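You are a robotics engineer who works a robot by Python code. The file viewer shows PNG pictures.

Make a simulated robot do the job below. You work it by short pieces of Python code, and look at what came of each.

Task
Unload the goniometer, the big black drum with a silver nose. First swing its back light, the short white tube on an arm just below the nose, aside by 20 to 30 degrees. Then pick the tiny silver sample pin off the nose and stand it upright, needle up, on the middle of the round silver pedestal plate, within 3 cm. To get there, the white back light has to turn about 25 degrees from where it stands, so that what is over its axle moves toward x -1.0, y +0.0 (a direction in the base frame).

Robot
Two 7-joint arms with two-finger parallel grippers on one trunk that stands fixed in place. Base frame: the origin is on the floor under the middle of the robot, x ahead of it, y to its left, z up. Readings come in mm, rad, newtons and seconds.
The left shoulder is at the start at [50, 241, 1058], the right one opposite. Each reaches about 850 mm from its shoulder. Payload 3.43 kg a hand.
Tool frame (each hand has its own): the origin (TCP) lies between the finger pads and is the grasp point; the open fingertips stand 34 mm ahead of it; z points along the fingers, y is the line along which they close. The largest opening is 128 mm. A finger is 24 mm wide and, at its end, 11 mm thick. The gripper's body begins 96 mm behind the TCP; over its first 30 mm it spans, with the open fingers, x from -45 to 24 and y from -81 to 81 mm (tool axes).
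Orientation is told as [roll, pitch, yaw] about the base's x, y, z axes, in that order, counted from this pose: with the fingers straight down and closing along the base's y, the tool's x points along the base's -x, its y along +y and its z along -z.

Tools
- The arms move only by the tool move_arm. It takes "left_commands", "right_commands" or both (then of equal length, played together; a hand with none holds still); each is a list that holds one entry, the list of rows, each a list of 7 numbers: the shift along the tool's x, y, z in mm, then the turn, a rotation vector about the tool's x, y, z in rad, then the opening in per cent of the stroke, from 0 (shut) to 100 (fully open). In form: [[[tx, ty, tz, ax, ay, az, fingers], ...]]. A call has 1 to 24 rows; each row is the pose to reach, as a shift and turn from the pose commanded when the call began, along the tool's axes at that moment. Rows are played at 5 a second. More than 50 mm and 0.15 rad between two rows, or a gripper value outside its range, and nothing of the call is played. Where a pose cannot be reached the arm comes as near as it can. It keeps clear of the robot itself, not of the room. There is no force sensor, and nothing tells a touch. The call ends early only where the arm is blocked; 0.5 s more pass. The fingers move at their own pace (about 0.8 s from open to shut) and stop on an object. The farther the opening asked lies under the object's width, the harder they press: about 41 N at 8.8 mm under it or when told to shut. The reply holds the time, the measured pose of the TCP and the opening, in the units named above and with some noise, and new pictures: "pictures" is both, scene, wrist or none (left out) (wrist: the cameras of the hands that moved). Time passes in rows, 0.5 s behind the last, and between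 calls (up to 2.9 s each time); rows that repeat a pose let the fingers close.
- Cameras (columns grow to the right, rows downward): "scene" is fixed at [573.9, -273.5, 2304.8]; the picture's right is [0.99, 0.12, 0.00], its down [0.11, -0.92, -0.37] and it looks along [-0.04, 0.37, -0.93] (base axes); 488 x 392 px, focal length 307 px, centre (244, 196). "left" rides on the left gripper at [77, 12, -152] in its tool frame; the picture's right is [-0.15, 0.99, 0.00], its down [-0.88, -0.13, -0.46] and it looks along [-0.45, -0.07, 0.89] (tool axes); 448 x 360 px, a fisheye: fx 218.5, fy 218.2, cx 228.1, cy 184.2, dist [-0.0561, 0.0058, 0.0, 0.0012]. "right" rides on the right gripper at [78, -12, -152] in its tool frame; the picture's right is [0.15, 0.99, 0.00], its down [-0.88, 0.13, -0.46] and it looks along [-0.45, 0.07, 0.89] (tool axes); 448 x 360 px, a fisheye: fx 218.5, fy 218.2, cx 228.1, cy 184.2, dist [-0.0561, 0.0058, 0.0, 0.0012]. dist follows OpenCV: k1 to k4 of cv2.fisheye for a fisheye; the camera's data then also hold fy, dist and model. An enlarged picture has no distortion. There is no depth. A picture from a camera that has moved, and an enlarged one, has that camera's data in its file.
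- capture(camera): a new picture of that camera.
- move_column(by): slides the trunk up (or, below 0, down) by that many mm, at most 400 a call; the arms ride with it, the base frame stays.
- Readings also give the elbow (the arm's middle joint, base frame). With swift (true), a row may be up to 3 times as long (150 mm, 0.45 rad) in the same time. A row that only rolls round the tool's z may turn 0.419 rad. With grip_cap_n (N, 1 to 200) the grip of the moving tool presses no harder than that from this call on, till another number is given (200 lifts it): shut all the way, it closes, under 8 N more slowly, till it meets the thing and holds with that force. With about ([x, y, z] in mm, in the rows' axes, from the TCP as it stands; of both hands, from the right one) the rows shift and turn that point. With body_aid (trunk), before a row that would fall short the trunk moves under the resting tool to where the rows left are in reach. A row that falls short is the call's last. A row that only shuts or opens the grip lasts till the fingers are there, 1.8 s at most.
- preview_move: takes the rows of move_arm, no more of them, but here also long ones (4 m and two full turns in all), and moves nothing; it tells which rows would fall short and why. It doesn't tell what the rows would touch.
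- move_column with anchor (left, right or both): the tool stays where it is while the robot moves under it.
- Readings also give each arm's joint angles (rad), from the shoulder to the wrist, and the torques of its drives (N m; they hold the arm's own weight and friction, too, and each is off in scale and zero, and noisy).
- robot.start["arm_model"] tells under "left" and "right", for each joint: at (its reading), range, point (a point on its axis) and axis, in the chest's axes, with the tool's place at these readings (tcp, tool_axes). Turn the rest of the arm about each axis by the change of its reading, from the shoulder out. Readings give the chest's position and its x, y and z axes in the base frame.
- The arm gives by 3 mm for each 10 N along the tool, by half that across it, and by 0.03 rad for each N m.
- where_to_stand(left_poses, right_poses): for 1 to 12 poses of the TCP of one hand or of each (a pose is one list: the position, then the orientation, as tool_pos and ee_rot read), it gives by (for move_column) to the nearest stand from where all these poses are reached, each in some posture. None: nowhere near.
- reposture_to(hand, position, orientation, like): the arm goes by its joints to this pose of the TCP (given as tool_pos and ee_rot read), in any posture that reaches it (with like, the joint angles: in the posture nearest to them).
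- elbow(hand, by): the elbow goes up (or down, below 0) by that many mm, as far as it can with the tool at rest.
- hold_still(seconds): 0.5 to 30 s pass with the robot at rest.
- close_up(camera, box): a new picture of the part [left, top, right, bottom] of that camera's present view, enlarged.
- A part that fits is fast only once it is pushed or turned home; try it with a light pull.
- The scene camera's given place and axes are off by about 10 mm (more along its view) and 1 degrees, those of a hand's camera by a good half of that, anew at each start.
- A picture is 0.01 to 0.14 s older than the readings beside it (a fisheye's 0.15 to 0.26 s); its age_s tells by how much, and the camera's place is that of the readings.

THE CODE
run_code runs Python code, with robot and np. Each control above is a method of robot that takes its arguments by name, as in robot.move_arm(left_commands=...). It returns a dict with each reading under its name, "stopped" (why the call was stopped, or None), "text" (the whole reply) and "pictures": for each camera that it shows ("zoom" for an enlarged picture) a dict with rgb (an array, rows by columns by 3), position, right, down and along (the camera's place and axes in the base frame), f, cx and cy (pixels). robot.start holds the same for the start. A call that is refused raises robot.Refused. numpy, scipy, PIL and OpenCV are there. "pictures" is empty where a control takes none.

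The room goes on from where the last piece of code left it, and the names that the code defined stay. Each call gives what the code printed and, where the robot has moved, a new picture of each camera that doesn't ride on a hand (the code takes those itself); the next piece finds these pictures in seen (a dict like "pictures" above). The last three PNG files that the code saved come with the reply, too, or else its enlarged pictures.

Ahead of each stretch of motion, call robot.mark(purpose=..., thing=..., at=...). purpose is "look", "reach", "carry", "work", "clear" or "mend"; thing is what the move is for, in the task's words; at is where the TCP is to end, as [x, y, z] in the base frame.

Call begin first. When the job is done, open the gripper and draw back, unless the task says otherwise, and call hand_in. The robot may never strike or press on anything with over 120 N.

Request:
begin()

```text
The code runs in /workdir/runs/start0.
clock: 0.0
left_tool_pos: [405.3, 242.9, 1243.3]
left_ee_rot: [0.0, -0.001, -0.003]
left_width: 128.0
left_joint angles: [2.827, 0.328, -2.471, 1.021, -0.497, 2.011, -2.765]
left_joint torques: [11.53, -1.12, 2.54, -3.31, 0.04, -0.07, 0.06]
left_elbow: [156.0, 329.0, 1336.7]
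right_tool_pos: [405.9, -241.5, 1063.4]
right_ee_rot: [0.001, 0.001, -0.001]
right_width: 128.0
right_joint angles: [2.054, 0.834, -1.419, 1.712, -1.141, 2.011, -2.138]
right_joint torques: [10.68, -2.02, 5.62, -1.29, -0.03, -0.03, -0.02]
right_elbow: [243.9, -457.0, 1166.9]
trunk travel left (down, up): [-229.0, 172.0]
chest position: [0.1, -1.4, 1056.9]
chest axes: [[1.0, 0.0, 0.0], [0.0, 1.0, 0.0], [0.0, 0.0, 1.0]]
at 0 s; pictures: scene
```

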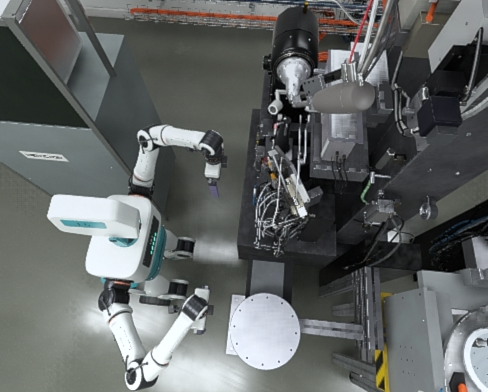

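```python
import json
from PIL import Image
print({k:(v if k not in ('pictures',) else list(v.keys())) for k,v in robot.start.items()})
def save(p,name,scale=1):
    im=Image.fromarray(np.asarray(p['rgb']).astype(np.uint8))
    if scale!=1: im=im.resize((int(im.width*scale),int(im.height*scale)),Image.LANCZOS)
    im.save(name)
def info(p): return {k:(np.round(v,4).tolist() if isinstance(v,(list,np.ndarray)) else v) for k,v in p.items() if k!='rgb'}
z1=robot.close_up(camera='scene',box=[250,40,350,130])['pictures']['zoom']
print(info(z1), z1['rgb'].shape)
save(z1,'z1.png')
z2=robot.close_up(camera='scene',box=[220,0,400,270])['pictures']['zoom']
save(z2,'z2.png')
z3=robot.close_up(camera='scene',box=[210,280,320,380])['pictures']['zoom']
save(z3,'z3.png')
```

```text
{'stopped': None, 'text': 'clock: 0.0\nleft_tool_pos: [405.3, 242.9, 1243.3]\nleft_ee_rot: [0.0, -0.001, -0.003]\nleft_width: 128.0\nleft_joint angles: [2.827, 0.328, -2.471, 1.021, -0.497, 2.011, -2.765]\nleft_joint torques: [11.53, -1.12, 2.54, -3.31, 0.04, -0.07, 0.06]\nleft_elbow: [156.0, 329.0, 1336.7]\nright_tool_pos: [405.9, -241.5, 1063.4]\nright_ee_rot: [0.001, 0.001, -0.001]\nright_width: 128.0\nright_joint angles: [2.054, 0.834, -1.419, 1.712, -1.141, 2.011, -2.138]\nright_joint torques: [10.68, -2.02, 5.62, -1.29, -0.03, -0.03, -0.02]\nright_elbow: [243.9, -457.0, 1166.9]\ntrunk travel left (down, up): [-229.0, 172.0]\nchest position: [0.1, -1.4, 1056.9]\nchest axes: [[1.0, 0.0, 0.0], [0.0, 1.0, 0.0], [0.0, 0.0, 1.0]]', 'clock': 0.0, 'left_tool_pos': [405.3, 242.9, 1243.3], 'left_ee_rot': [0.0, -0.001, -0.003], 'left_width': 128.0, 'left_joint angles': [2.827, 0.328, -2.471, 1.021, -0.497, 2.011, -2.765], 'left_joint torques': [11.53, -1.12, 2.54, -3.31, 0.04, -0.07, 0.06], 'left_elbow': [156.0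, 329.0, 1336.7], 'right_tool_pos': [405.9, -241.5, 1063.4], 'right_ee_rot': [0.001, 0.001, -0.001], 'right_width': 128.0, 'right_joint angles': [2.054, 0.834, -1.419, 1.712, -1.141, 2.011, -2.138], 'right_joint torques': [10.68, -2.02, 5.62, -1.29, -0.03, -0.03, -0.02], 'right_elbow': [243.9, -457.0, 1166.9], 'trunk travel left (down, up)': [-229.0, 172.0], 'chest position': [0.1, -1.4, 1056.9], 'chest axes': [[1.0, 0.0, 0.0], [0.0, 1.0, 0.0], [0.0, 0.0, 1.0]], 'pictures': ['scene', 'right', 'left'], 'arm_model': {'left': {'at': [2.82831, 0.32847, -2.47191, 1.02189, -0.49759, 2.00992, -2.7646], 'range': [[-1.15192, 2.96706], [-0.40143, 2.56563], [-2.56563, 2.56563], [0.03491, 2.51327], [-2.86234, 2.86234], [-2.00713, 2.00713], [-3.00197, 3.00197]], 'point': [[50.0, 176.8, 0.0], [50.0, 241.2, 0.0], [77.1, 271.2, 83.7], [156.6, 329.4, 278.1], [233.9, 309.1, 334.9], [405.5, 241.2, 421.9], [405.6, 241.2, 366.9]], 'axis': [[0.0, -1.0, 0.0], [-0.9513, 0.0, 0.3082], [-0.2918, -0.3226, -0.9004], [0.5125, 0.7421, -0.432], [-0.8412, 0.3328, -0.4262], [0.368, 0.9298, -0.0002], [-0.001, 0.0006, 1.0]], 'slides': [False, False, False, False, False, False, False], 'tcp': [405.7, 241.1, 185.9], 'tool_axes': [[-1.0, -0.0001, -0.001], [-0.0001, 1.0, -0.0006], [0.001, -0.0006, -1.0]]}, 'right': {'at': [2.05478, 0.83357, -1.41878, 1.71217, -1.14145, 2.00992, -2.13873], 'range': [[-1.15192, 2.96706], [-0.40143, 2.56563], [-2.56563, 2.56563], [0.03491, 2.51327], [-2.86234, 2.86234], [-2.00713, 2.00713], [-3.00197, 3.00197]], 'point': [[50.0, -176.7, 0.0], [50.0, -241.1, 0.0], [105.3, -310.0, 29.1], [246.0, -457.4, 106.4], [306.2, -397.0, 154.8], [405.7, -241.5, 241.7], [405.7, -241.4, 186.7]], 'axis': [[0.0, -1.0, 0.0], [0.4652, 0.0, -0.8852], [0.5951, -0.7403, 0.3128], [-0.5591, -0.1018, 0.8228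], [0.4877, 0.7622, 0.4257], [-0.8424, 0.5389, 0.0002], [0.0001, 0.0006, -1.0]], 'slides': [False, False, False, False, False, False, False], 'tcp': [405.8, -241.3, 5.7], 'tool_axes': [[-1.0, 0.0012, -0.0001], [0.0012, 1.0, 0.0006], [0.0001, 0.0006, -1.0]]}}}
{'position': [573.9, -273.5, 2304.8], 'right': [0.9926, 0.1214, 0.0], 'down': [0.1128, -0.9221, -0.3701], 'along': [-0.0449, 0.3673, -0.929], 'f': 1336.4, 'cx': 0.1, 'cy': 679.5, 'age_s': 0.098} (392, 488, 3)
at 0 s; pictures: z1.png, z2.png, z3.png
```

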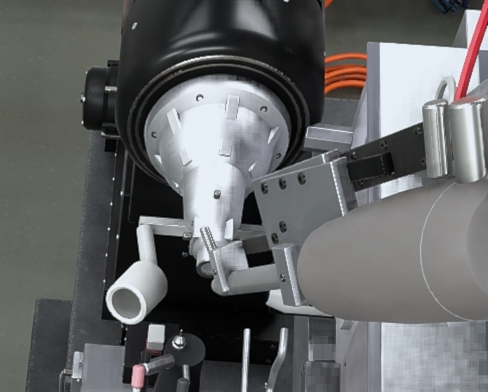

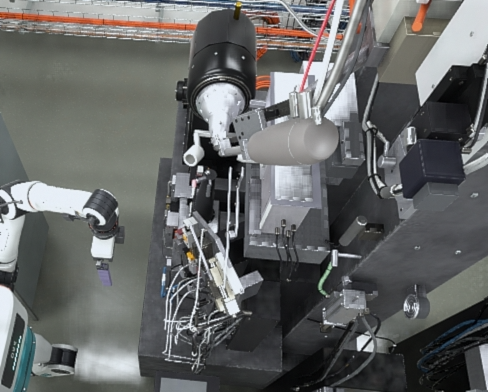

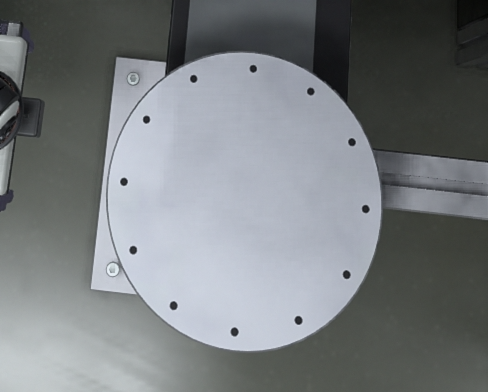

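```python
for c in ('left','right'):
    p=robot.start['pictures'][c]; print(c,info(p)); save(p,c+'0.png',2)
z4=robot.close_up(camera='scene',box=[262,75,322,123])['pictures']['zoom']
print(info(z4)); save(z4,'z4.png',2)
```

```text
left {'position': [327.2, 251.2, 1396.8], 'right': [0.1461, 0.9892, -0.0009], 'down': [0.8802, -0.1296, 0.4565], 'along': [0.4516, -0.0675, -0.8896], 'f': 218.5, 'cx': 228.1, 'cy': 184.2, 'fy': 218.2, 'dist': [-0.0561, 0.0058, 0.0, 0.0012], 'model': 'fisheye', 'age_s': 0.173}
right {'position': [327.1, -251.7, 1214.9], 'right': [-0.1459, 0.9893, 0.0008], 'down': [0.8804, 0.1293, 0.4563], 'along': [0.4513, 0.0673, -0.8898], 'f': 218.5, 'cx': 228.1, 'cy': 184.2, 'fy': 218.2, 'dist': [-0.0561, 0.0058, 0.0, 0.0012], 'model': 'fisheye', 'age_s': 0.195}
{'position': [573.9, -273.5, 2304.8], 'right': [0.9926, 0.1214, 0.0], 'down': [0.1128, -0.9221, -0.3701], 'along': [-0.0449, 0.3673, -0.929], 'f': 2495.5, 'cx': -146.4, 'cy': 984.9, 'age_s': 0.098}
at 0 s; pictures: left0.png, right0.png, z4.png
```

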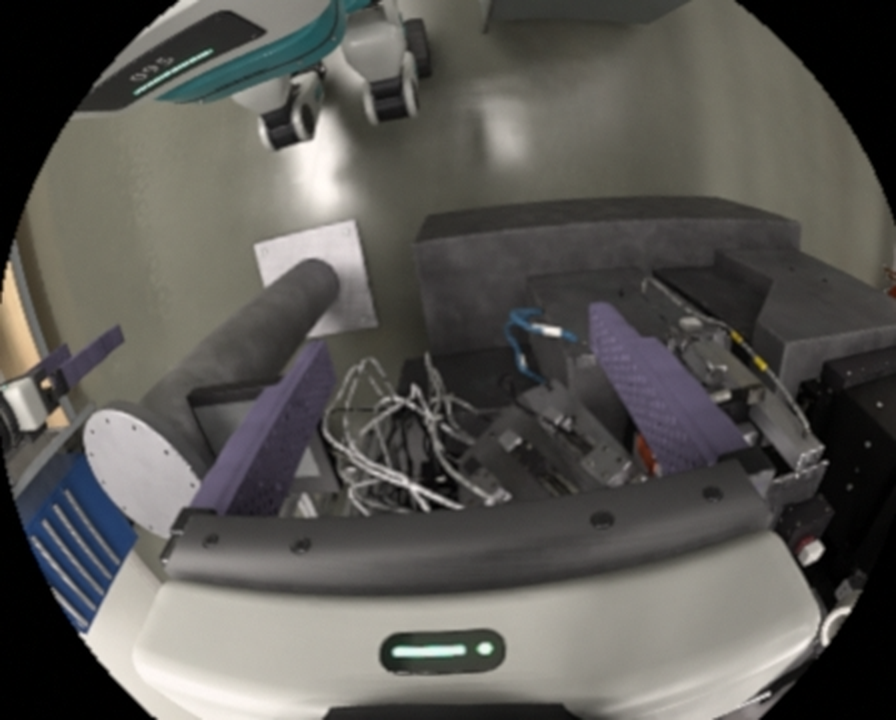

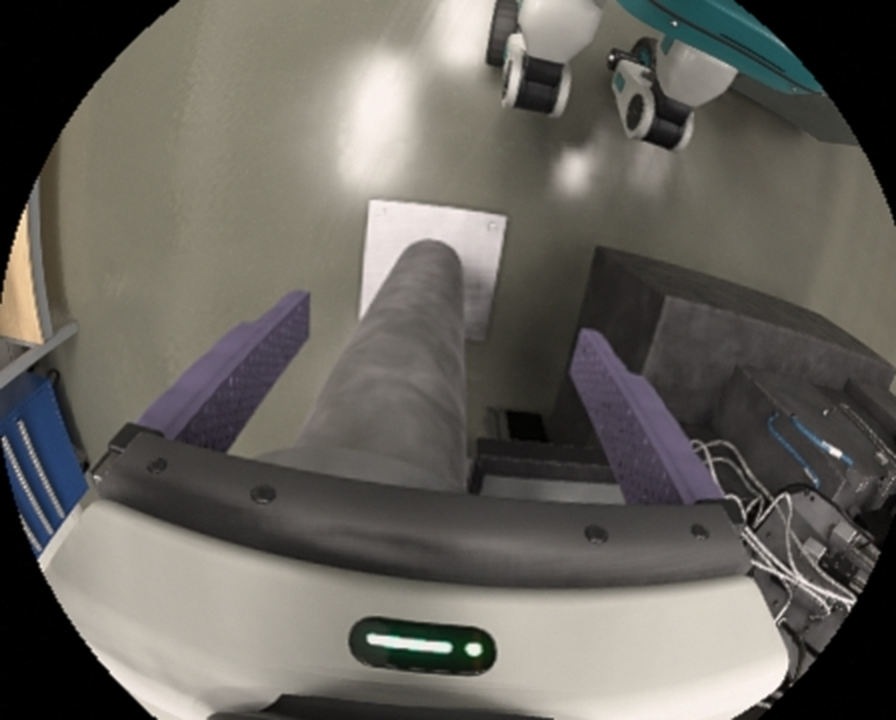

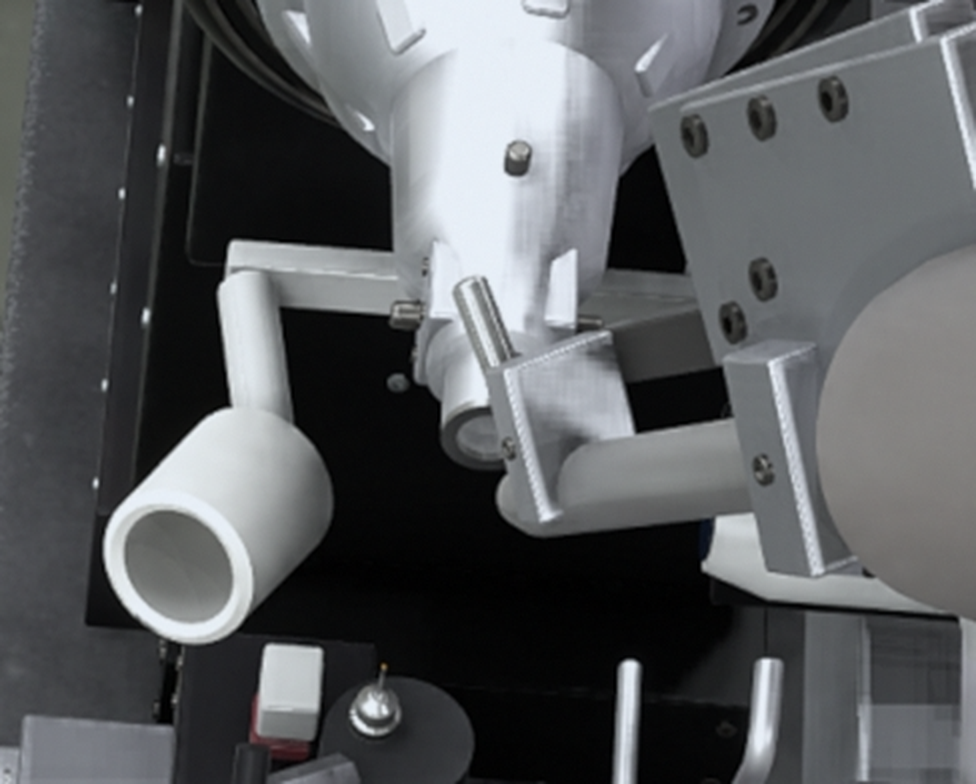

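```python
z5=robot.close_up(camera='scene',box=[280,90,308,113])['pictures']['zoom']
print(info(z5)); save(z5,'z5.png',2)
z6=robot.close_up(camera='left',box=[370,240,448,340])['pictures']['zoom']
print(info(z6)); save(z6,'z6.png',2)
z7=robot.close_up(camera='scene',box=[250,100,330,170])['pictures']['zoom']
print(info(z7)); save(z7,'z7.png',2)
```

```text
{'position': [573.9, -273.5, 2304.8], 'right': [0.9926, 0.1214, 0.0], 'down': [0.1128, -0.9221, -0.3701], 'along': [-0.0449, 0.3673, -0.929], 'f': 4909.2, 'cx': -556.0, 'cy': 1708.0, 'age_s': 0.098}
{'position': [327.2, 251.2, 1396.8], 'right': [0.1461, 0.9892, -0.0009], 'down': [0.8802, -0.1296, 0.4565], 'along': [0.4516, -0.0675, -0.8896], 'f': 245.5, 'cx': -78.7, 'cy': -78.7, 'age_s': 0.173}
{'position': [573.9, -273.5, 2304.8], 'right': [0.9926, 0.1214, 0.0], 'down': [0.1128, -0.9221, -0.3701], 'along': [-0.0449, 0.3673, -0.929], 'f': 1718.2, 'cx': -13.6, 'cy': 537.6, 'age_s': 0.098}
at 0 s; pictures: z5.png, z6.png, z7.png
```

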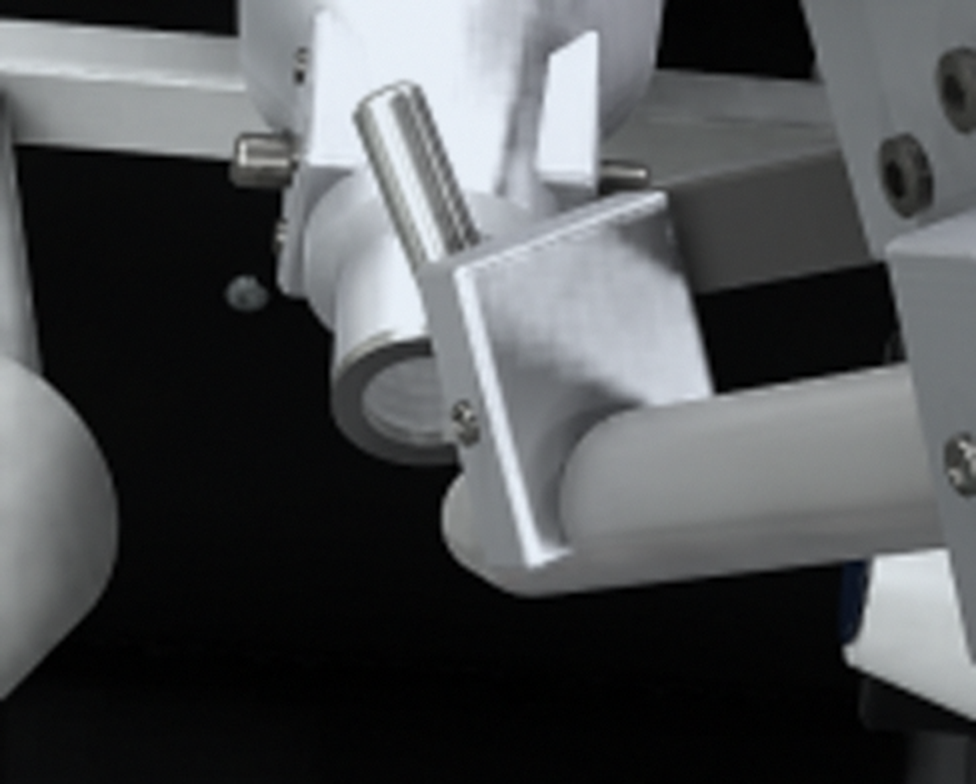

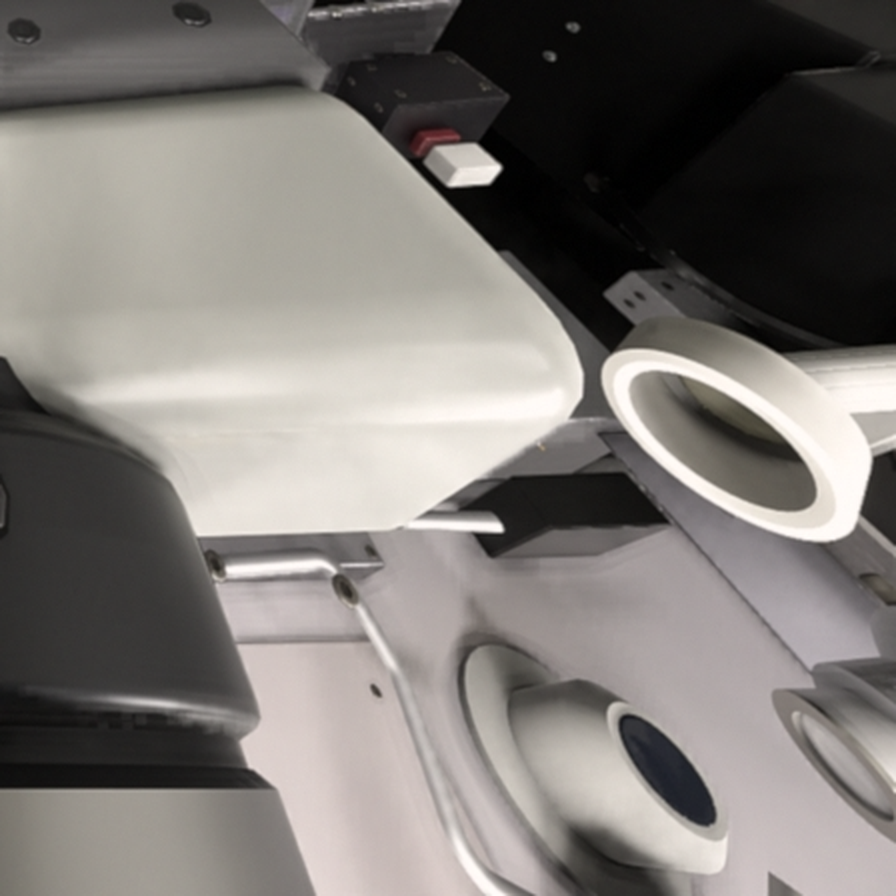

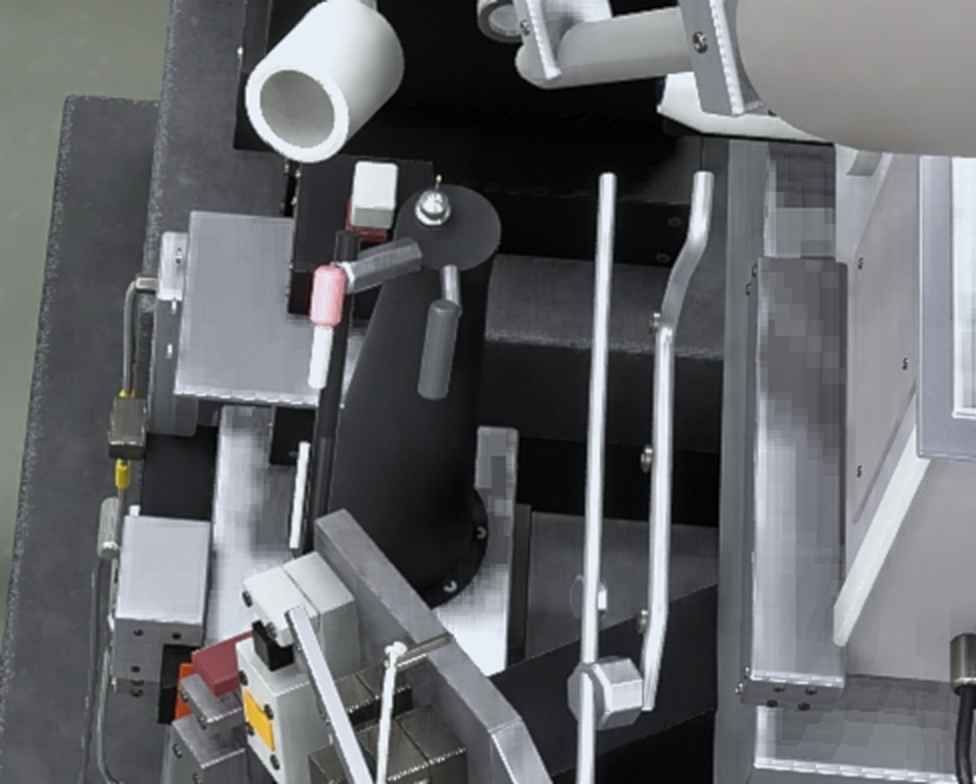

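```python
def ray(p,u,v,scale=1):
    if scale!=1:
        u=(u+0.5)/scale-0.5; v=(v+0.5)/scale-0.5
    R=np.array([p['right'],p['down'],p['along']],float).T
    if p.get('model')=='fisheye':
        x=(u-p['cx'])/p['f']; y=(v-p['cy'])/p['fy']
        td=np.hypot(x,y); k=p['dist']; t=td
        for _ in range(30):
            t=td/(1+k[0]*t**2+k[1]*t**4+k[2]*t**6+k[3]*t**8)
        d=np.array([x/td*np.sin(t),y/td*np.sin(t),np.cos(t)])
    else:
        d=np.array([(u-p['cx'])/p['f'],(v-p['cy'])/p['f'],1.0])
    d=R@d; d/=np.linalg.norm(d)
    return np.array(p['position'],float),d
def tri(*rays):
    A=np.zeros((3,3));b=np.zeros(3)
    for o,d in rays:
        M=np.eye(3)-np.outer(d,d);A+=M;b+=M@o
    X=np.linalg.solve(A,b)
    return np.round(X,1),[round(float(np.linalg.norm(np.cross(X-o,d))),1) for o,d in rays]
def proj(p,X,scale=1):
    R=np.array([p['right'],p['down'],p['along']],float)
    c=R@(np.array(X,float)-np.array(p['position']))
    if p.get('model')=='fisheye':
        r=np.hypot(c[0],c[1]);t=np.arctan2(r,c[2]);k=p['dist']
        td=t*(1+k[0]*t**2+k[1]*t**4+k[2]*t**6+k[3]*t**8)
        uv=np.array([p['f']*td*c[0]/r+p['cx'],p['fy']*td*c[1]/r+p['cy']])
    else:
        uv=np.array([p['f']*c[0]/c[2]+p['cx'],p['f']*c[1]/c[2]+p['cy']])
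    return (uv+0.5)*scale-0.5
def atz(r,z):
    o,d=r; return np.round(o+d*(z-o[2])/d[2],1)
print('tube mouth',tri(ray(z4,178,565,2),ray(z6,722,440,2)))
print('nose end',tri(ray(z5,412,402,2),ray(z6,842,765,2)))
print('needle tip',tri(ray(z4,384,665,2),ray(z6,540,445,2)))
print('white block',tri(ray(z4,291,680,2),ray(z6,468,172,2)))
print('rod end',tri(ray(z4,630,663,2),ray(z6,500,523,2)))
z8=robot.close_up(camera='scene',box=[275,112,295,128])['pictures']['zoom']
print(info(z8)); save(z8,'z8.png',2)
z9=robot.close_up(camera='left',box=[400,300,448,360])['pictures']['zoom']
print(info(z9)); save(z9,'z9.png',2)
z10=robot.close_up(camera='left',box=[0,180,120,290])['pictures']['zoom']
print(info(z10)); save(z10,'z10.png',2)
```

```text
tube mouth (array([ 591.2,  474.6, 1345. ]), [4.8, 4.8])
nose end (array([ 656. ,  480.7, 1390.4]), [3.3, 3.3])
needle tip (array([ 642.3,  460.1, 1334.7]), [4.5, 4.5])
white block (array([ 625. ,  514. , 1253.3]), [4.7, 4.7])
rod end (array([ 698.5,  461.2, 1343.2]), [4.4, 4.4])
{'position': [573.9, -273.5, 2304.8], 'right': [0.9926, 0.1214, 0.0], 'down': [0.1128, -0.9221, -0.3701], 'along': [-0.0449, 0.3673, -0.929], 'f': 4909.2, 'cx': -412.0, 'cy': 1412.0, 'age_s': 0.098}
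{'position': [327.2, 251.2, 1396.8], 'right': [0.1461, 0.9892, -0.0009], 'down': [0.8802, -0.1296, 0.4565], 'along': [0.4516, -0.0675, -0.8896], 'f': 350.6, 'cx': -304.0, 'cy': -304.0, 'age_s': 0.173}
{'position': [327.2, 251.2, 1396.8], 'right': [0.1461, 0.9892, -0.0009], 'down': [0.8802, -0.1296, 0.4565], 'along': [0.4516, -0.0675, -0.8896], 'f': 205.4, 'cx': 440.2, 'cy': 7.5, 'age_s': 0.173}
at 0 s; pictures: z8.png, z9.png, z10.png
```

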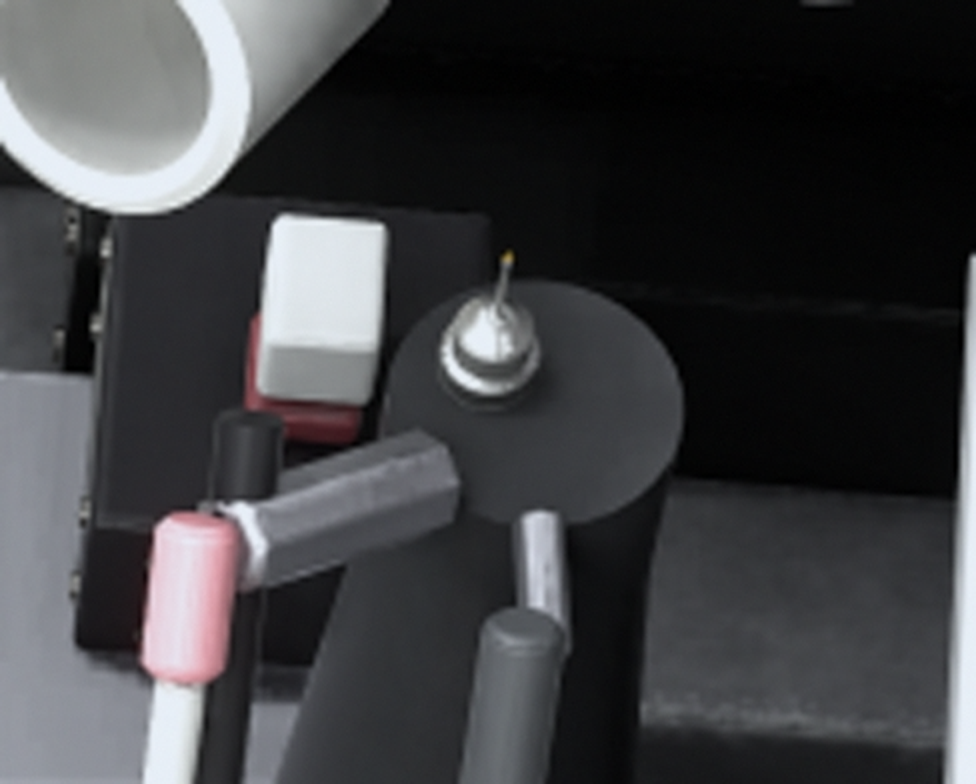

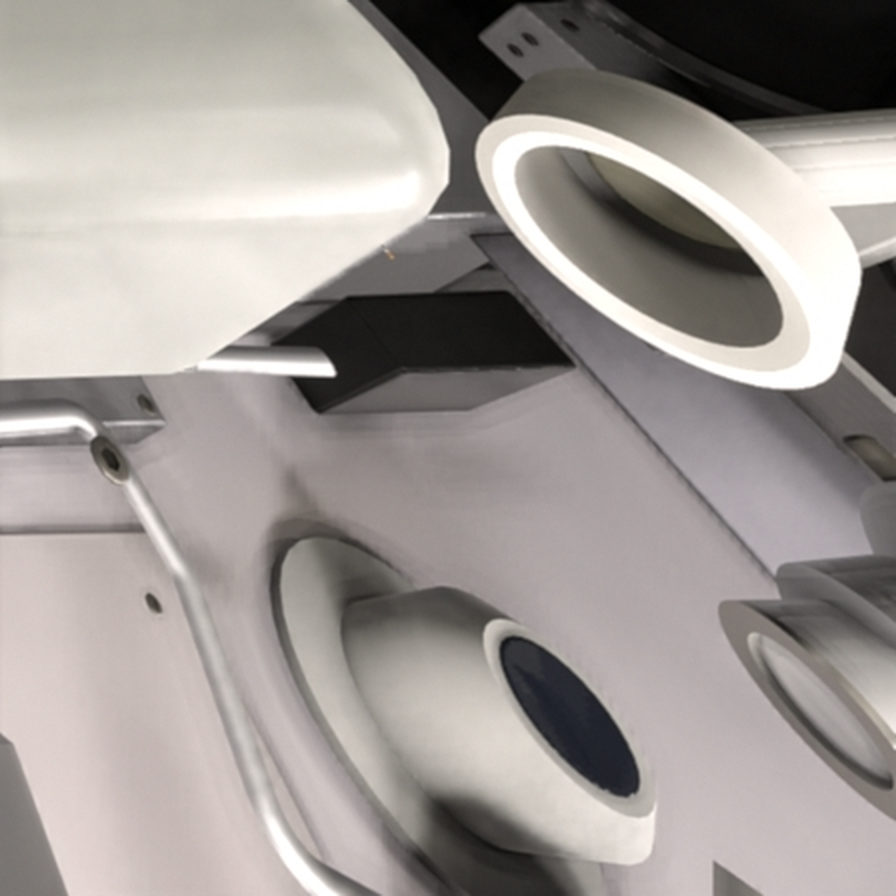

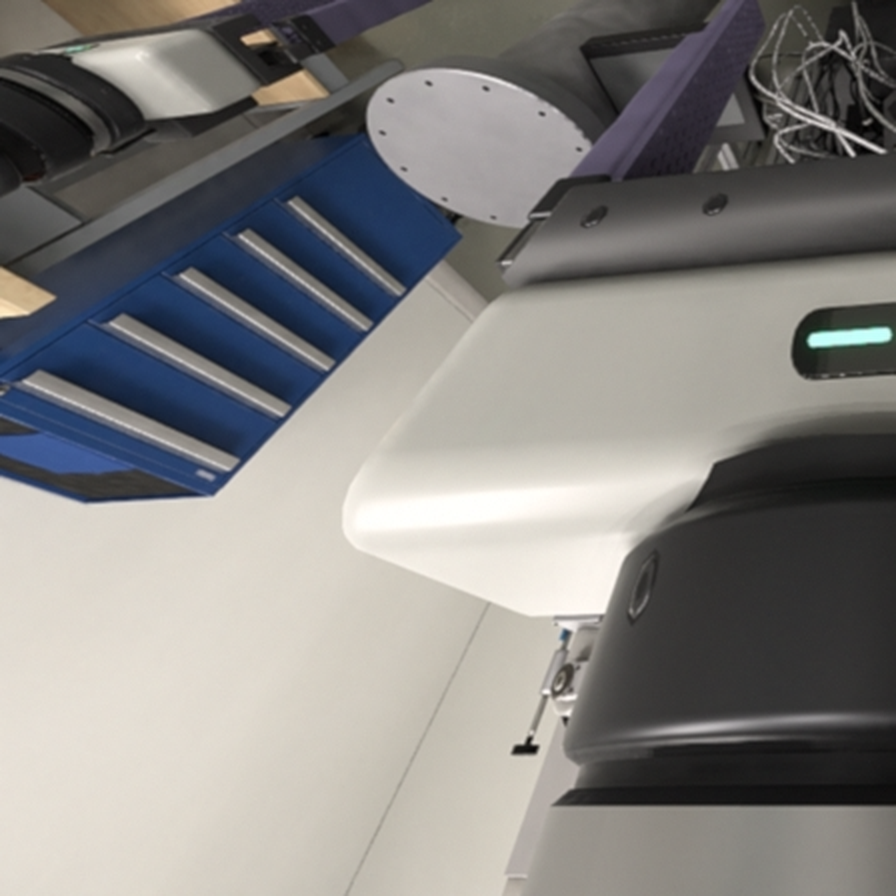

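```python
from scipy.spatial.transform import Rotation as Rot, Slerp
from scipy.optimize import least_squares
holes=[(253,69),(311,91),(352,142),(366,209),(346,274),(298,320),(234,332),(173,306),(133,250),(124,182),(146,119),(193,79)]
lh=[(390,100),(428,83),(486,89),(542,114),(579,150),(405,168),(444,200),(495,216),(381,132)]
for z in (800,850,880,900,920,950,1000):
    P=np.array([atz(ray(z3,*h),z) for h in holes]); c=P.mean(0)
    Q=np.array([atz(ray(z10,*h,2),z) for h in lh])
    f=least_squares(lambda x:np.hypot(Q[:,0]-x[0],Q[:,1]-x[1])-x[2],[c[0],c[1],130])
    print(z,c.round(1),np.linalg.norm(P-c,axis=1).mean().round(1),'left',f.x.round(1),np.abs(f.fun).max().round(1))
AM=robot.start['arm_model']
def fk(q,hand='left',chest=(0,0,1057)):
    m=AM[hand]; T=np.eye(4); pts=[]
    for i in range(7):
        a=np.array(m['axis'][i]);a=a/np.linalg.norm(a);p=np.array(m['point'][i])
        pts.append((T@np.r_[p,1])[:3]+chest)
        R=Rot.from_rotvec(a*(q[i]-m['at'][i])).as_matrix()
        E=np.eye(4);E[:3,:3]=R;E[:3,3]=p-R@p
        T=T@E
    return (T@np.r_[m['tcp'],1])[:3]+chest, T[:3,:3]@np.array(m['tool_axes']).T, np.array(pts)
R0=np.diag([-1.,1,-1])
def rpy2R(r): return Rot.from_euler('xyz',r).as_matrix()@R0
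def R2rpy(R): return Rot.from_matrix(R@R0.T).as_euler('xyz')
print(fk(robot.start['left_joint angles']))
```

```text
800 [ 673.6 -310.1  800. ] 139.1 left [ 832.5 -612.8  186.6] 4.8
850 [ 670.3 -308.9  850. ] 134.5 left [ 790.1 -540.4  171. ] 4.4
880 [ 668.3 -308.2  880. ] 131.7 left [ 764.7 -497.   161.6] 4.2
900 [ 667.  -307.7  900. ] 129.9 left [ 747.8 -468.1  155.3] 4.0
920 [ 665.6 -307.2  920. ] 128.0 left [ 730.9 -439.1  149.1] 3.8
950 [ 663.7 -306.5  950. ] 125.3 left [ 705.5 -395.7  139.7] 3.6
1000 [ 660.3 -305.3 1000. ] 120.6 left [ 663.1 -323.3  124.1] 3.2
(array([ 405.70019733,  240.75380651, 1242.74303346]), array([[-9.99999710e-01,  1.13065885e-03, -5.57498090e-04],
       [ 1.13180170e-03,  9.99999071e-01, -9.73936946e-04],
       [ 5.56335596e-04, -9.74466332e-04, -1.00000005e+00]]), array([[  50.        ,  176.8       , 1057.        ],
       [  50.        ,  241.2       , 1057.        ],
       [  77.21398399,  271.1586471 , 1140.67782585],
       [ 156.96765644,  329.24668785, 1335.00739451],
       [ 234.27611476,  308.91750427, 1391.78544103],
       [ 405.86772875,  240.9419933 , 1478.74300491],
       [ 405.88209373,  240.9213893 , 1423.74291973]]))
at 0 s; pictures: none, as the robot has not moved
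```

```python
def toolR(a,p,roll=0):
    a,p=np.radians(a),np.radians(p)
    z=np.array([np.cos(a)*np.cos(p),np.sin(a)*np.cos(p),-np.sin(p)])
    x=np.array([np.cos(a)*np.sin(p),np.sin(a)*np.sin(p),np.cos(p)])
    y=np.cross(z,x)
    return np.array([x,y,z]).T@Rot.from_euler('z',roll,degrees=True).as_matrix()
cmd={'left':[np.array([405.7,241.3,1243.0]),R0.copy(),100.],'right':[np.array([405.8,-241.4,1063.0]),R0.copy(),100.]}
def rows_from(hand,poses):
    P0,Rr,_=cmd[hand]; rows=[]
    for P,R,g in poses:
        rows.append([*map(float,Rr.T@(P-P0)),*map(float,Rot.from_matrix(Rr.T@R).as_rotvec()),float(g)])
    return rows
def steps(poses,hand):
    prev=cmd[hand]; out=[]
    for p in poses:
        out.append((round(float(np.linalg.norm(p[0]-prev[0])),1),round(float(Rot.from_matrix(prev[1].T@p[1]).magnitude()),3))); prev=p
    return out
def ik(P,R,q0,hand='left',chest=(0,0,1057),w=0.5):
    rg=np.array(AM[hand]['range']); q0=np.clip(q0,rg[:,0]+1e-4,rg[:,1]-1e-4)
    def f(q):
        p,r,_=fk(q,hand,chest)
        return np.r_[p-P,300*Rot.from_matrix(R.T@r).as_rotvec(),w*(q-q0)]
    s=least_squares(f,q0,bounds=(rg[:,0],rg[:,1]))
    return s.x,np.linalg.norm(s.fun[:6])
# way in: yaw +200 deg (CCW) with the pitch coming up
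def path1(Pend,aend,pend,gend,n=24):
    P0=cmd['left'][0]; out=[]
    for i in range(1,n+1):
        s=i/n
        a=-180+(aend+180)*s; p=90+(pend-90)*s
        out.append((P0+(Pend-P0)*s,toolR(a,p),100+(gend-100)*s))
    return out
print(np.round(toolR(-180,90),2))
ps=path1(np.array([470,390,1390.]),25,22,45)
print(steps(ps,'left'))
Rend=toolR(25,22); print(Rot.from_matrix(Rend@R0.T).as_rotvec(),Rot.from_matrix(Rend@R0.T).magnitude())
q=np.array(robot.start['left_joint angles'])
for P,R,g in ps[::2]+[ps[-1]]:
    q,e=ik(P,R,q); print(P.round(),q.round(2),round(e,1),fk(q)[2][3].round())
```

```text
[[-1. -0. -0.]
 [-0.  1. -0.]
 [ 0.  0. -1.]]
[(9.1, 0.157), (9.1, 0.157), (9.1, 0.157), (9.1, 0.157), (9.1, 0.157), (9.1, 0.157), (9.1, 0.157), (9.1, 0.157), (9.1, 0.157), (9.1, 0.157), (9.1, 0.157), (9.1, 0.157), (9.1, 0.157), (9.1, 0.157), (9.1, 0.157), (9.1, 0.157), (9.1, 0.157), (9.1, 0.157), (9.1, 0.157), (9.1, 0.157), (9.1, 0.157), (9.1, 0.157), (9.1, 0.157), (9.1, 0.157)]
[ 1.54317124  0.34211283 -2.28784544] 2.780765257829967
[ 408.  247. 1249.] [ 2.84  0.3  -2.57  1.01 -0.43  2.01 -2.67] 12.2 [ 155.  322. 1338.]
[ 414.  260. 1261.] [ 2.83  0.35 -2.57  1.01 -0.41  2.01 -2.37] 39.1 [ 158.  336. 1332.]
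[ 419.  272. 1274.] [ 2.81  0.4  -2.57  0.98 -0.35  2.01 -2.07] 56.7 [ 160.  353. 1325.]
[ 424.  285. 1286.] [ 2.8   0.46 -2.57  0.93 -0.28  2.01 -1.77] 61.8 [ 161.  369. 1317.]
[ 430.  297. 1298.] [ 2.79  0.51 -2.57  0.85 -0.22  2.01 -1.49] 53.7 [ 162.  382. 1310.]
[ 435.  309. 1310.] [ 2.77  0.53 -2.57  0.73 -0.17  2.01 -1.24] 34.8 [ 164.  389. 1305.]
[ 441.  322. 1323.] [ 2.76  0.53 -2.57  0.58 -0.17  2.01 -1.01] 8.8 [ 168.  388. 1304.]
[ 446.  334. 1335.] [ 2.89  0.61 -2.57  0.74 -0.26  1.8  -0.75] 0.0 [ 132.  409. 1305.]
[ 451.  347. 1347.] [ 2.97  0.78 -2.31  0.99 -0.63  1.59 -0.36] 0.0 [ 104.  448. 1283.]
[ 457.  359. 1359.] [ 2.97  0.88 -2.09  1.2  -1.    1.5   0.04] 0.0 [  96.  469. 1263.]
[ 462.  371. 1372.] [ 2.97  0.9  -2.    1.36 -1.31  1.47  0.39] 0.0 [  94.  472. 1260.]
[ 467.  384. 1384.] [ 2.97  0.84 -2.01  1.45 -1.58  1.5   0.7 ] 0.0 [  97.  460. 1272.]
[ 470.  390. 1390.] [ 2.97  0.79 -2.05  1.47 -1.69  1.54  0.84] 0.0 [  99.  448. 1283.]
at 0 s; pictures: none, as the robot has not moved
```

```python
sc=robot.start['pictures']['scene']
zc=robot.close_up(camera='scene',box=[0,0,250,220])['pictures']['zoom']; save(zc,'zc.png',2); print(info(zc))
zl=robot.close_up(camera='left',box=[220,0,380,60])['pictures']['zoom']; save(zl,'zl.png',2); print(info(zl))
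def path2(Pend,Rend,gend,n=24):
    P0,Rs,g0=cmd['left']; rv=Rot.from_matrix(Rend@Rs.T).as_rotvec()
    if rv[2]<0:
        m=np.linalg.norm(rv); rv=-rv/m*(2*np.pi-m)
    return [(P0+(Pend-P0)*i/n,Rot.from_rotvec(rv*i/n).as_matrix()@Rs,g0+(gend-g0)*i/n) for i in range(1,n+1)]
ps=path2(np.array([470,400,1385.]),toolR(15,22),50)
print(steps(ps,'left')[:2])
q=np.array(robot.start['left_joint angles'])
for P,R,g in ps[1::2]:
    q,e=ik(P,R,q); print(P.round(),q.round(2),round(e,1),fk(q)[2][3].round(),fk(q)[2][5].round())
print(robot.preview_move(left_commands=[rows_from('left',ps)])['text'])
```

```text
{'position': [573.9, -273.5, 2304.8], 'right': [0.9926, 0.1214, 0.0], 'down': [0.1128, -0.9221, -0.3701], 'along': [-0.0449, 0.3673, -0.929], 'f': 546.7, 'cx': 434.8, 'cy': 349.2, 'age_s': 0.098}
{'position': [327.2, 251.2, 1396.8], 'right': [0.1461, 0.9892, -0.0009], 'down': [0.8802, -0.1296, 0.4565], 'along': [0.4516, -0.0675, -0.8896], 'f': 203.8, 'cx': 10.6, 'cy': 437.0, 'age_s': 0.173}
[(9.3, 0.14), (9.3, 0.14)]
[ 411.  255. 1255.] [ 2.84  0.39 -2.52  0.97 -0.41  1.98 -2.58] 0.0 [ 153.  348. 1330.] [ 402.  290. 1488.]
[ 416.  268. 1267.] [ 2.87  0.46 -2.56  0.96 -0.33  1.92 -2.38] 0.0 [ 142.  368. 1325.] [ 391.  335. 1491.]
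[ 422.  281. 1278.] [ 2.92  0.54 -2.57  0.99 -0.31  1.83 -2.15] 0.0 [ 127.  392. 1317.] [ 373.  374. 1490.]
[ 427.  294. 1290.] [ 2.97  0.65 -2.53  1.06 -0.35  1.72 -1.89] 0.0 [ 110.  420. 1304.] [ 350.  405. 1484.]
[ 432.  307. 1302.] [ 2.97  0.81 -2.34  1.15 -0.52  1.62 -1.56] 0.0 [ 103.  455. 1276.] [ 325.  425. 1476.]
[ 438.  321. 1314.] [ 2.97  0.93 -2.2   1.25 -0.69  1.52 -1.24] 0.0 [  96.  480. 1251.] [ 300.  436. 1467.]
[ 443.  334. 1326.] [ 2.97  1.02 -2.09  1.35 -0.87  1.43 -0.92] 0.0 [  91.  496. 1231.] [ 277.  436. 1459.]
[ 449.  347. 1338.] [ 2.97  1.07 -2.02  1.44 -1.05  1.37 -0.59] 0.0 [  87.  504. 1218.] [ 259.  427. 1453.]
[ 454.  360. 1350.] [ 2.97  1.08 -1.98  1.51 -1.23  1.34 -0.25] 0.0 [  86.  506. 1215.] [ 247.  411. 1450.]
[ 459.  374. 1361.] [ 2.97  1.06 -1.96  1.55 -1.39  1.35  0.08] 0.0 [  87.  503. 1221.] [ 242.  390. 1452.]
[ 465.  387. 1373.] [ 2.97  1.   -1.97  1.54 -1.53  1.39  0.39] 0.0 [  89.  492. 1236.] [ 246.  366. 1460.]
[ 470.  400. 1385.] [ 2.97  0.91 -2.    1.48 -1.62  1.46  0.67] 0.0 [  94.  474. 1258.] [ 259.  343. 1473.]
left hand would fall short: row 23 (row 23: joint 6 at its end (1 is at the shoulder); short by 7.0 mm and 4.695 rad; another posture of the arm reaches the last pose; with body_aid the robot looks for a place from which the rows are in reach)
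at 0 s; pictures: scene, zc.png, zl.png
```

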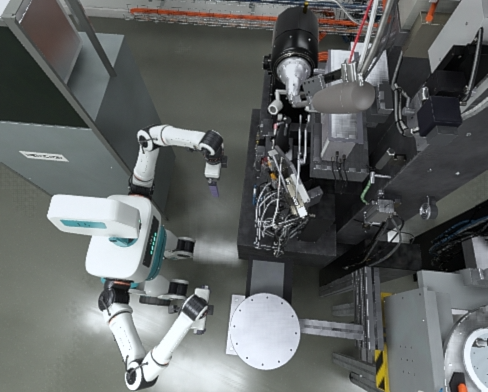

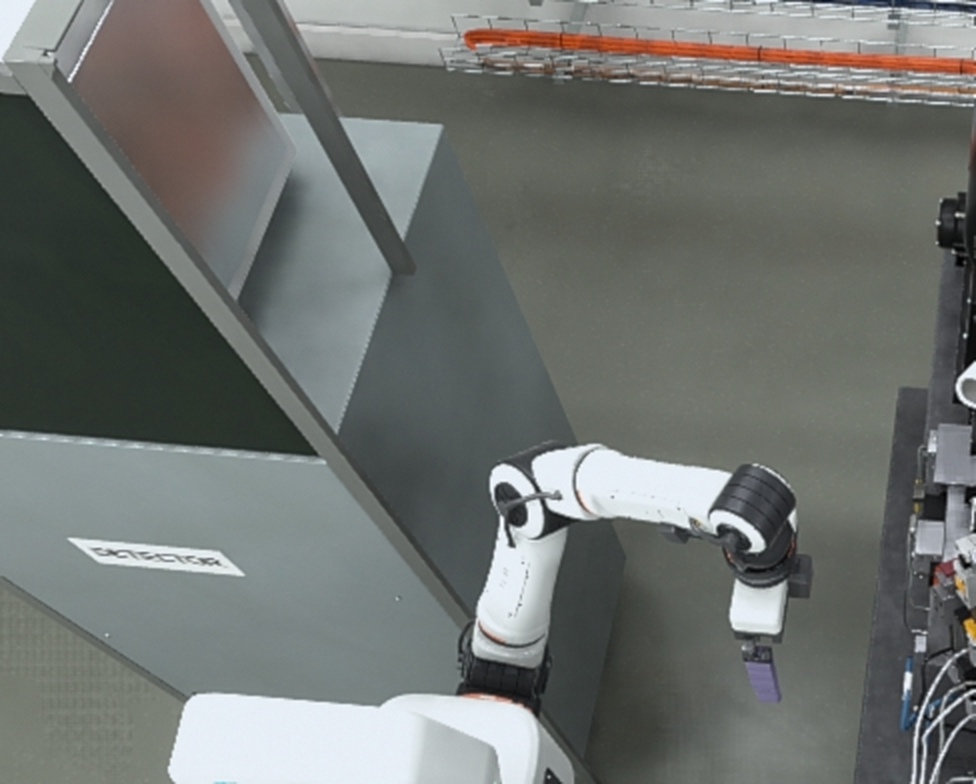

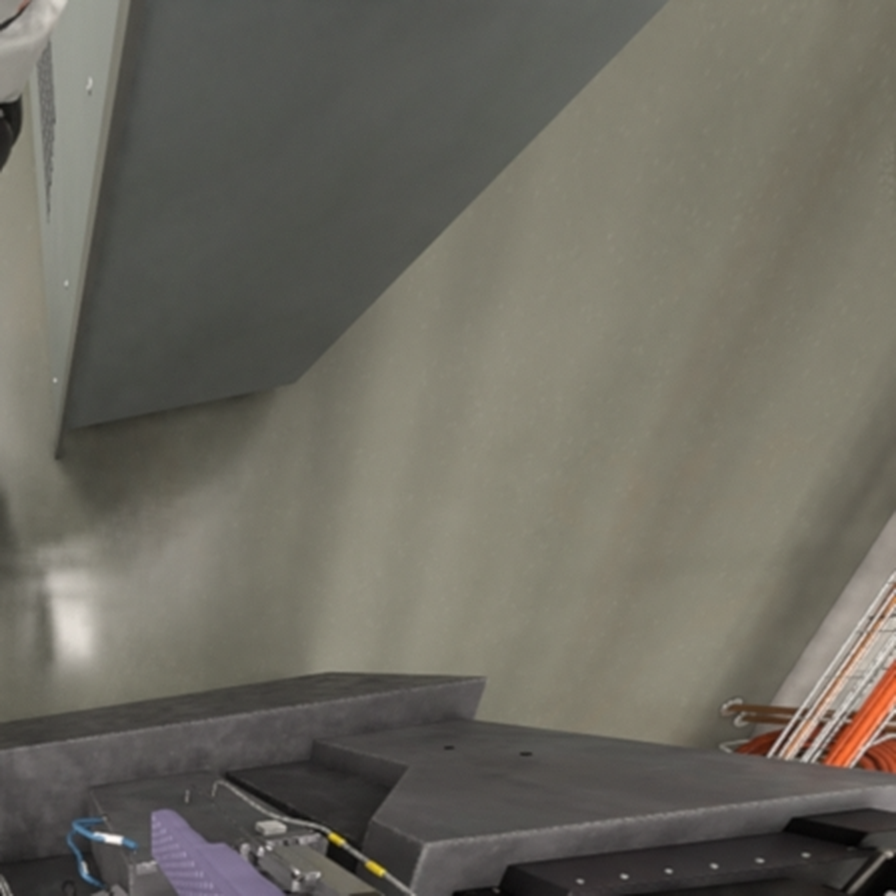

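```python
print(atz(ray(zc,625,555,2),0),atz(ray(zc,590,782,2),0),atz(ray(zl,60,455,2),0),atz(ray(zl,297,382,2),0))
def rows_from(hand,poses):
    P0,Rr,_=cmd[hand]; rows=[]; prev=np.zeros(3)
    for P,R,g in poses:
        rv=Rot.from_matrix(Rr.T@R).as_rotvec(); m=np.linalg.norm(rv)
        if m>1e-6:
            alt=-rv/m*(2*np.pi-m)
            if np.linalg.norm(alt-prev)<np.linalg.norm(rv-prev): rv=alt
        prev=rv
        rows.append([*map(float,Rr.T@(P-P0)),*map(float,rv),float(g)])
    return rows
print(robot.preview_move(left_commands=[rows_from('left',ps)])['text'])
```

```text
[-165.1  934.7    0. ] [-125.9  367.3    0. ] [-125.5  414.4   -0. ] [-170.   984.8    0. ]
every row is in reach
at 0 s; pictures: scene
```

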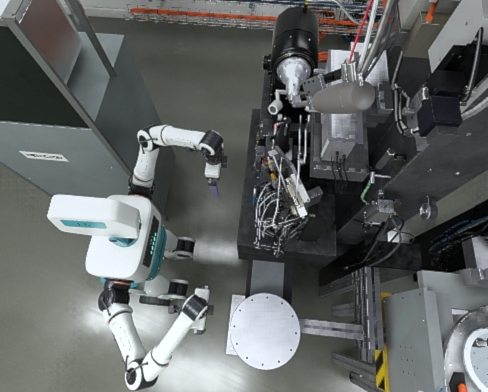

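```python
def go(hand,poses,pictures='wrist',**kw):
    r=robot.move_arm(**{hand+'_commands':[rows_from(hand,poses)]},pictures=pictures,**kw)
    if r['stopped'] is None: cmd[hand]=[poses[-1][0].copy(),poses[-1][1].copy(),poses[-1][2]]
    print(r['text']); print('cmd',poses[-1][0].round(1),R2rpy(poses[-1][1]).round(3),'stopped',r['stopped'])
    return r
robot.mark(purpose='reach',thing='back light',at=[470,400,1385])
r1=go('left',ps)
A=robot.capture(camera='left')['pictures']['left']; print(info(A)); save(A,'A.png',2)
u,v=proj(A,[630,470,1335]); print(u,v)
A1=robot.close_up(camera='left',box=[int(u-60),int(v-60),int(u+60),int(v+60)])['pictures']['zoom']; save(A1,'A1.png',2); print(info(A1))
```

```text
clock: 5.3
left_tool_pos: [468.4, 399.5, 1386.7]
left_ee_rot: [0.006, 1.185, -2.875]
left_width: 63.9
left_joint angles: [2.656, 0.941, -1.538, 1.48, -1.827, 1.655, 0.637]
left_joint torques: [8.6, -4.32, 4.19, -1.74, -0.6, -1.09, 0.12]
left_elbow: [141.8, 478.4, 1233.2]
right_tool_pos: [405.8, -241.5, 1063.4]
right_ee_rot: [0.001, 0.001, -0.001]
right_width: 128.0
right_joint angles: [2.056, 0.833, -1.419, 1.71, -1.141, 2.011, -2.138]
right_joint torques: [10.84, -2.13, 5.41, -1.39, -0.01, 0.0, -0.03]
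right_elbow: [243.9, -457.0, 1166.9]
left joints allow a turn about the tool's z of: [3.665, -2.443]
trunk travel left (down, up): [-229.0, 172.0]
chest position: [0.1, -1.4, 1056.5]
chest axes: [[1.0, 0.0, 0.0], [0.0, 1.0, 0.0], [0.0, 0.0, 1.0]]
cmd [ 470.  400. 1385.] [ 0.     1.187 -2.88 ] stopped None
{'position': [364.0, 358.8, 1515.3], 'right': [0.2057, -0.9696, -0.1328], 'down': [-0.7611, -0.0733, -0.6444], 'along': [0.615, 0.2337, -0.7531], 'f': 218.5, 'cx': 228.1, 'cy': 184.2, 'fy': 218.2, 'dist': [-0.0561, 0.0058, 0.0, 0.0012], 'model': 'fisheye', 'age_s': 0.181}
209.18037746738372 123.02247569957348
{'position': [364.0, 358.8, 1515.3], 'right': [0.2057, -0.9696, -0.1328], 'down': [-0.7611, -0.0733, -0.6444], 'along': [0.615, 0.2337, -0.7531], 'f': 667.6, 'cx': 298.3, 'cy': 451.7, 'age_s': 0.181}
at 5 s; pictures: scene, A.png, A1.png
```

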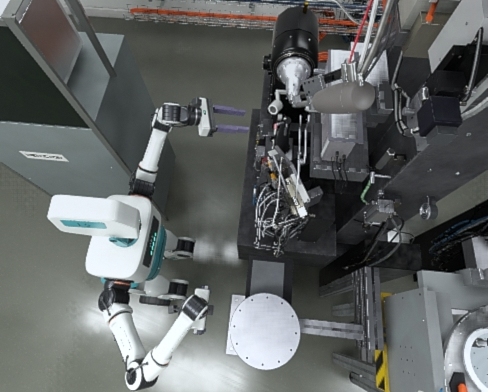

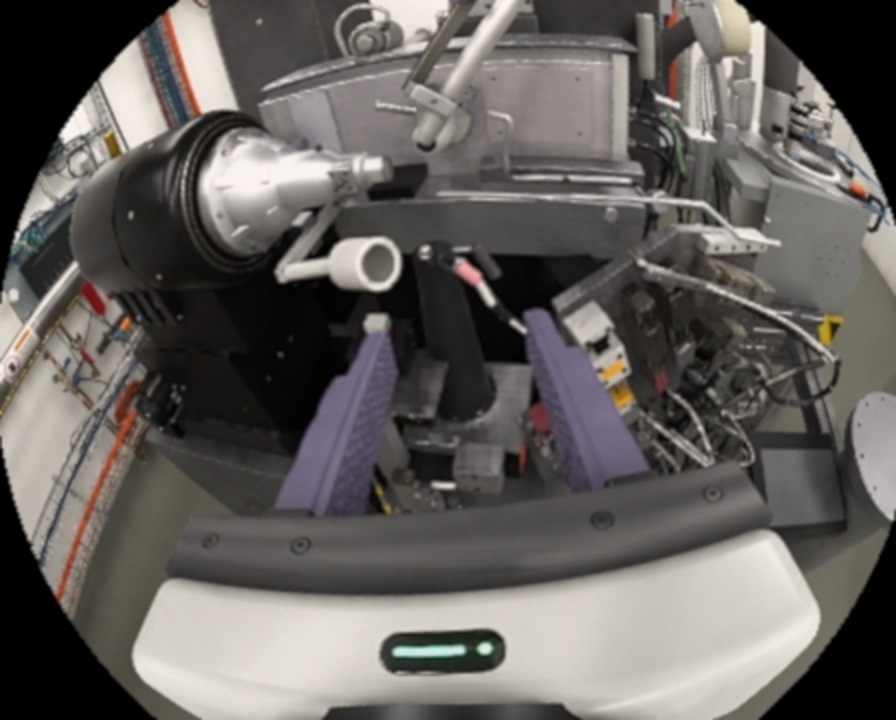

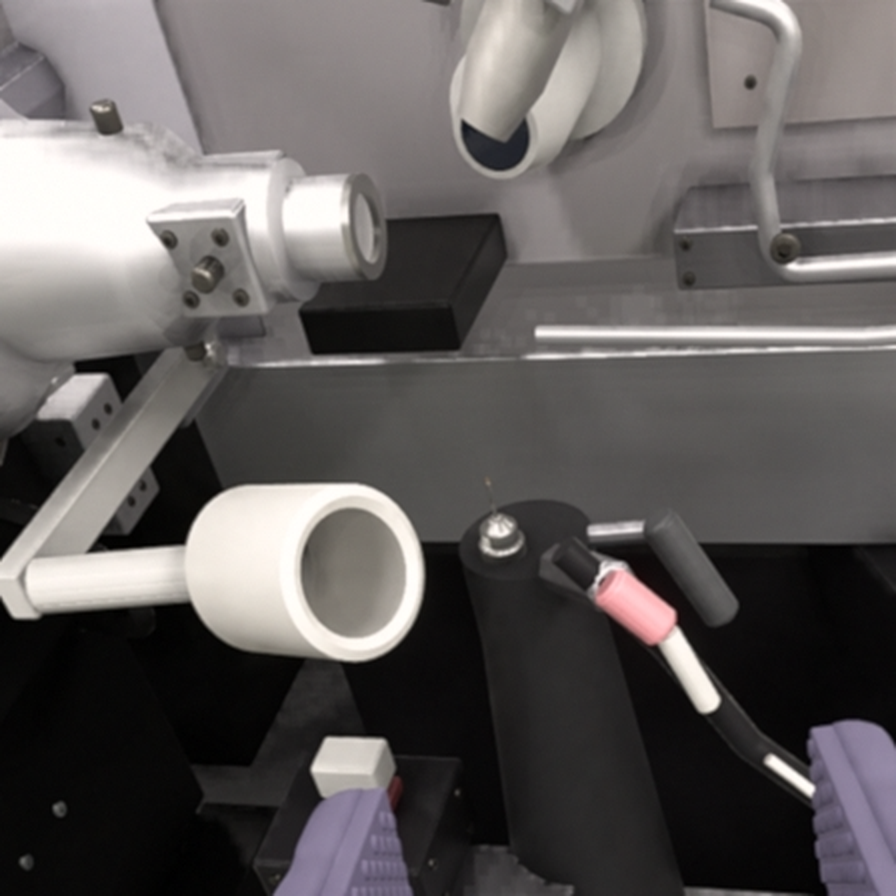

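```python
def cu(cam,X,half,name,base=None):
    base=base or robot.capture(camera=cam)['pictures'][cam]
    u,v=proj(base,X)
    p=robot.close_up(camera=cam,box=[int(round(u-half)),int(round(v-half)),int(round(u+half)),int(round(v+half))])['pictures']['zoom']
    save(p,name+'.png',2); return p
A2=robot.close_up(camera='left',box=[130,90,210,170])['pictures']['zoom']; save(A2,'A2.png',2)
A3=robot.close_up(camera='left',box=[198,105,258,165])['pictures']['zoom']; save(A3,'A3.png',2)
A4=robot.close_up(camera='left',box=[250,80,430,260])['pictures']['zoom']; save(A4,'A4.png',2)
```

```text
at 5 s; pictures: A2.png, A3.png, A4.png
```

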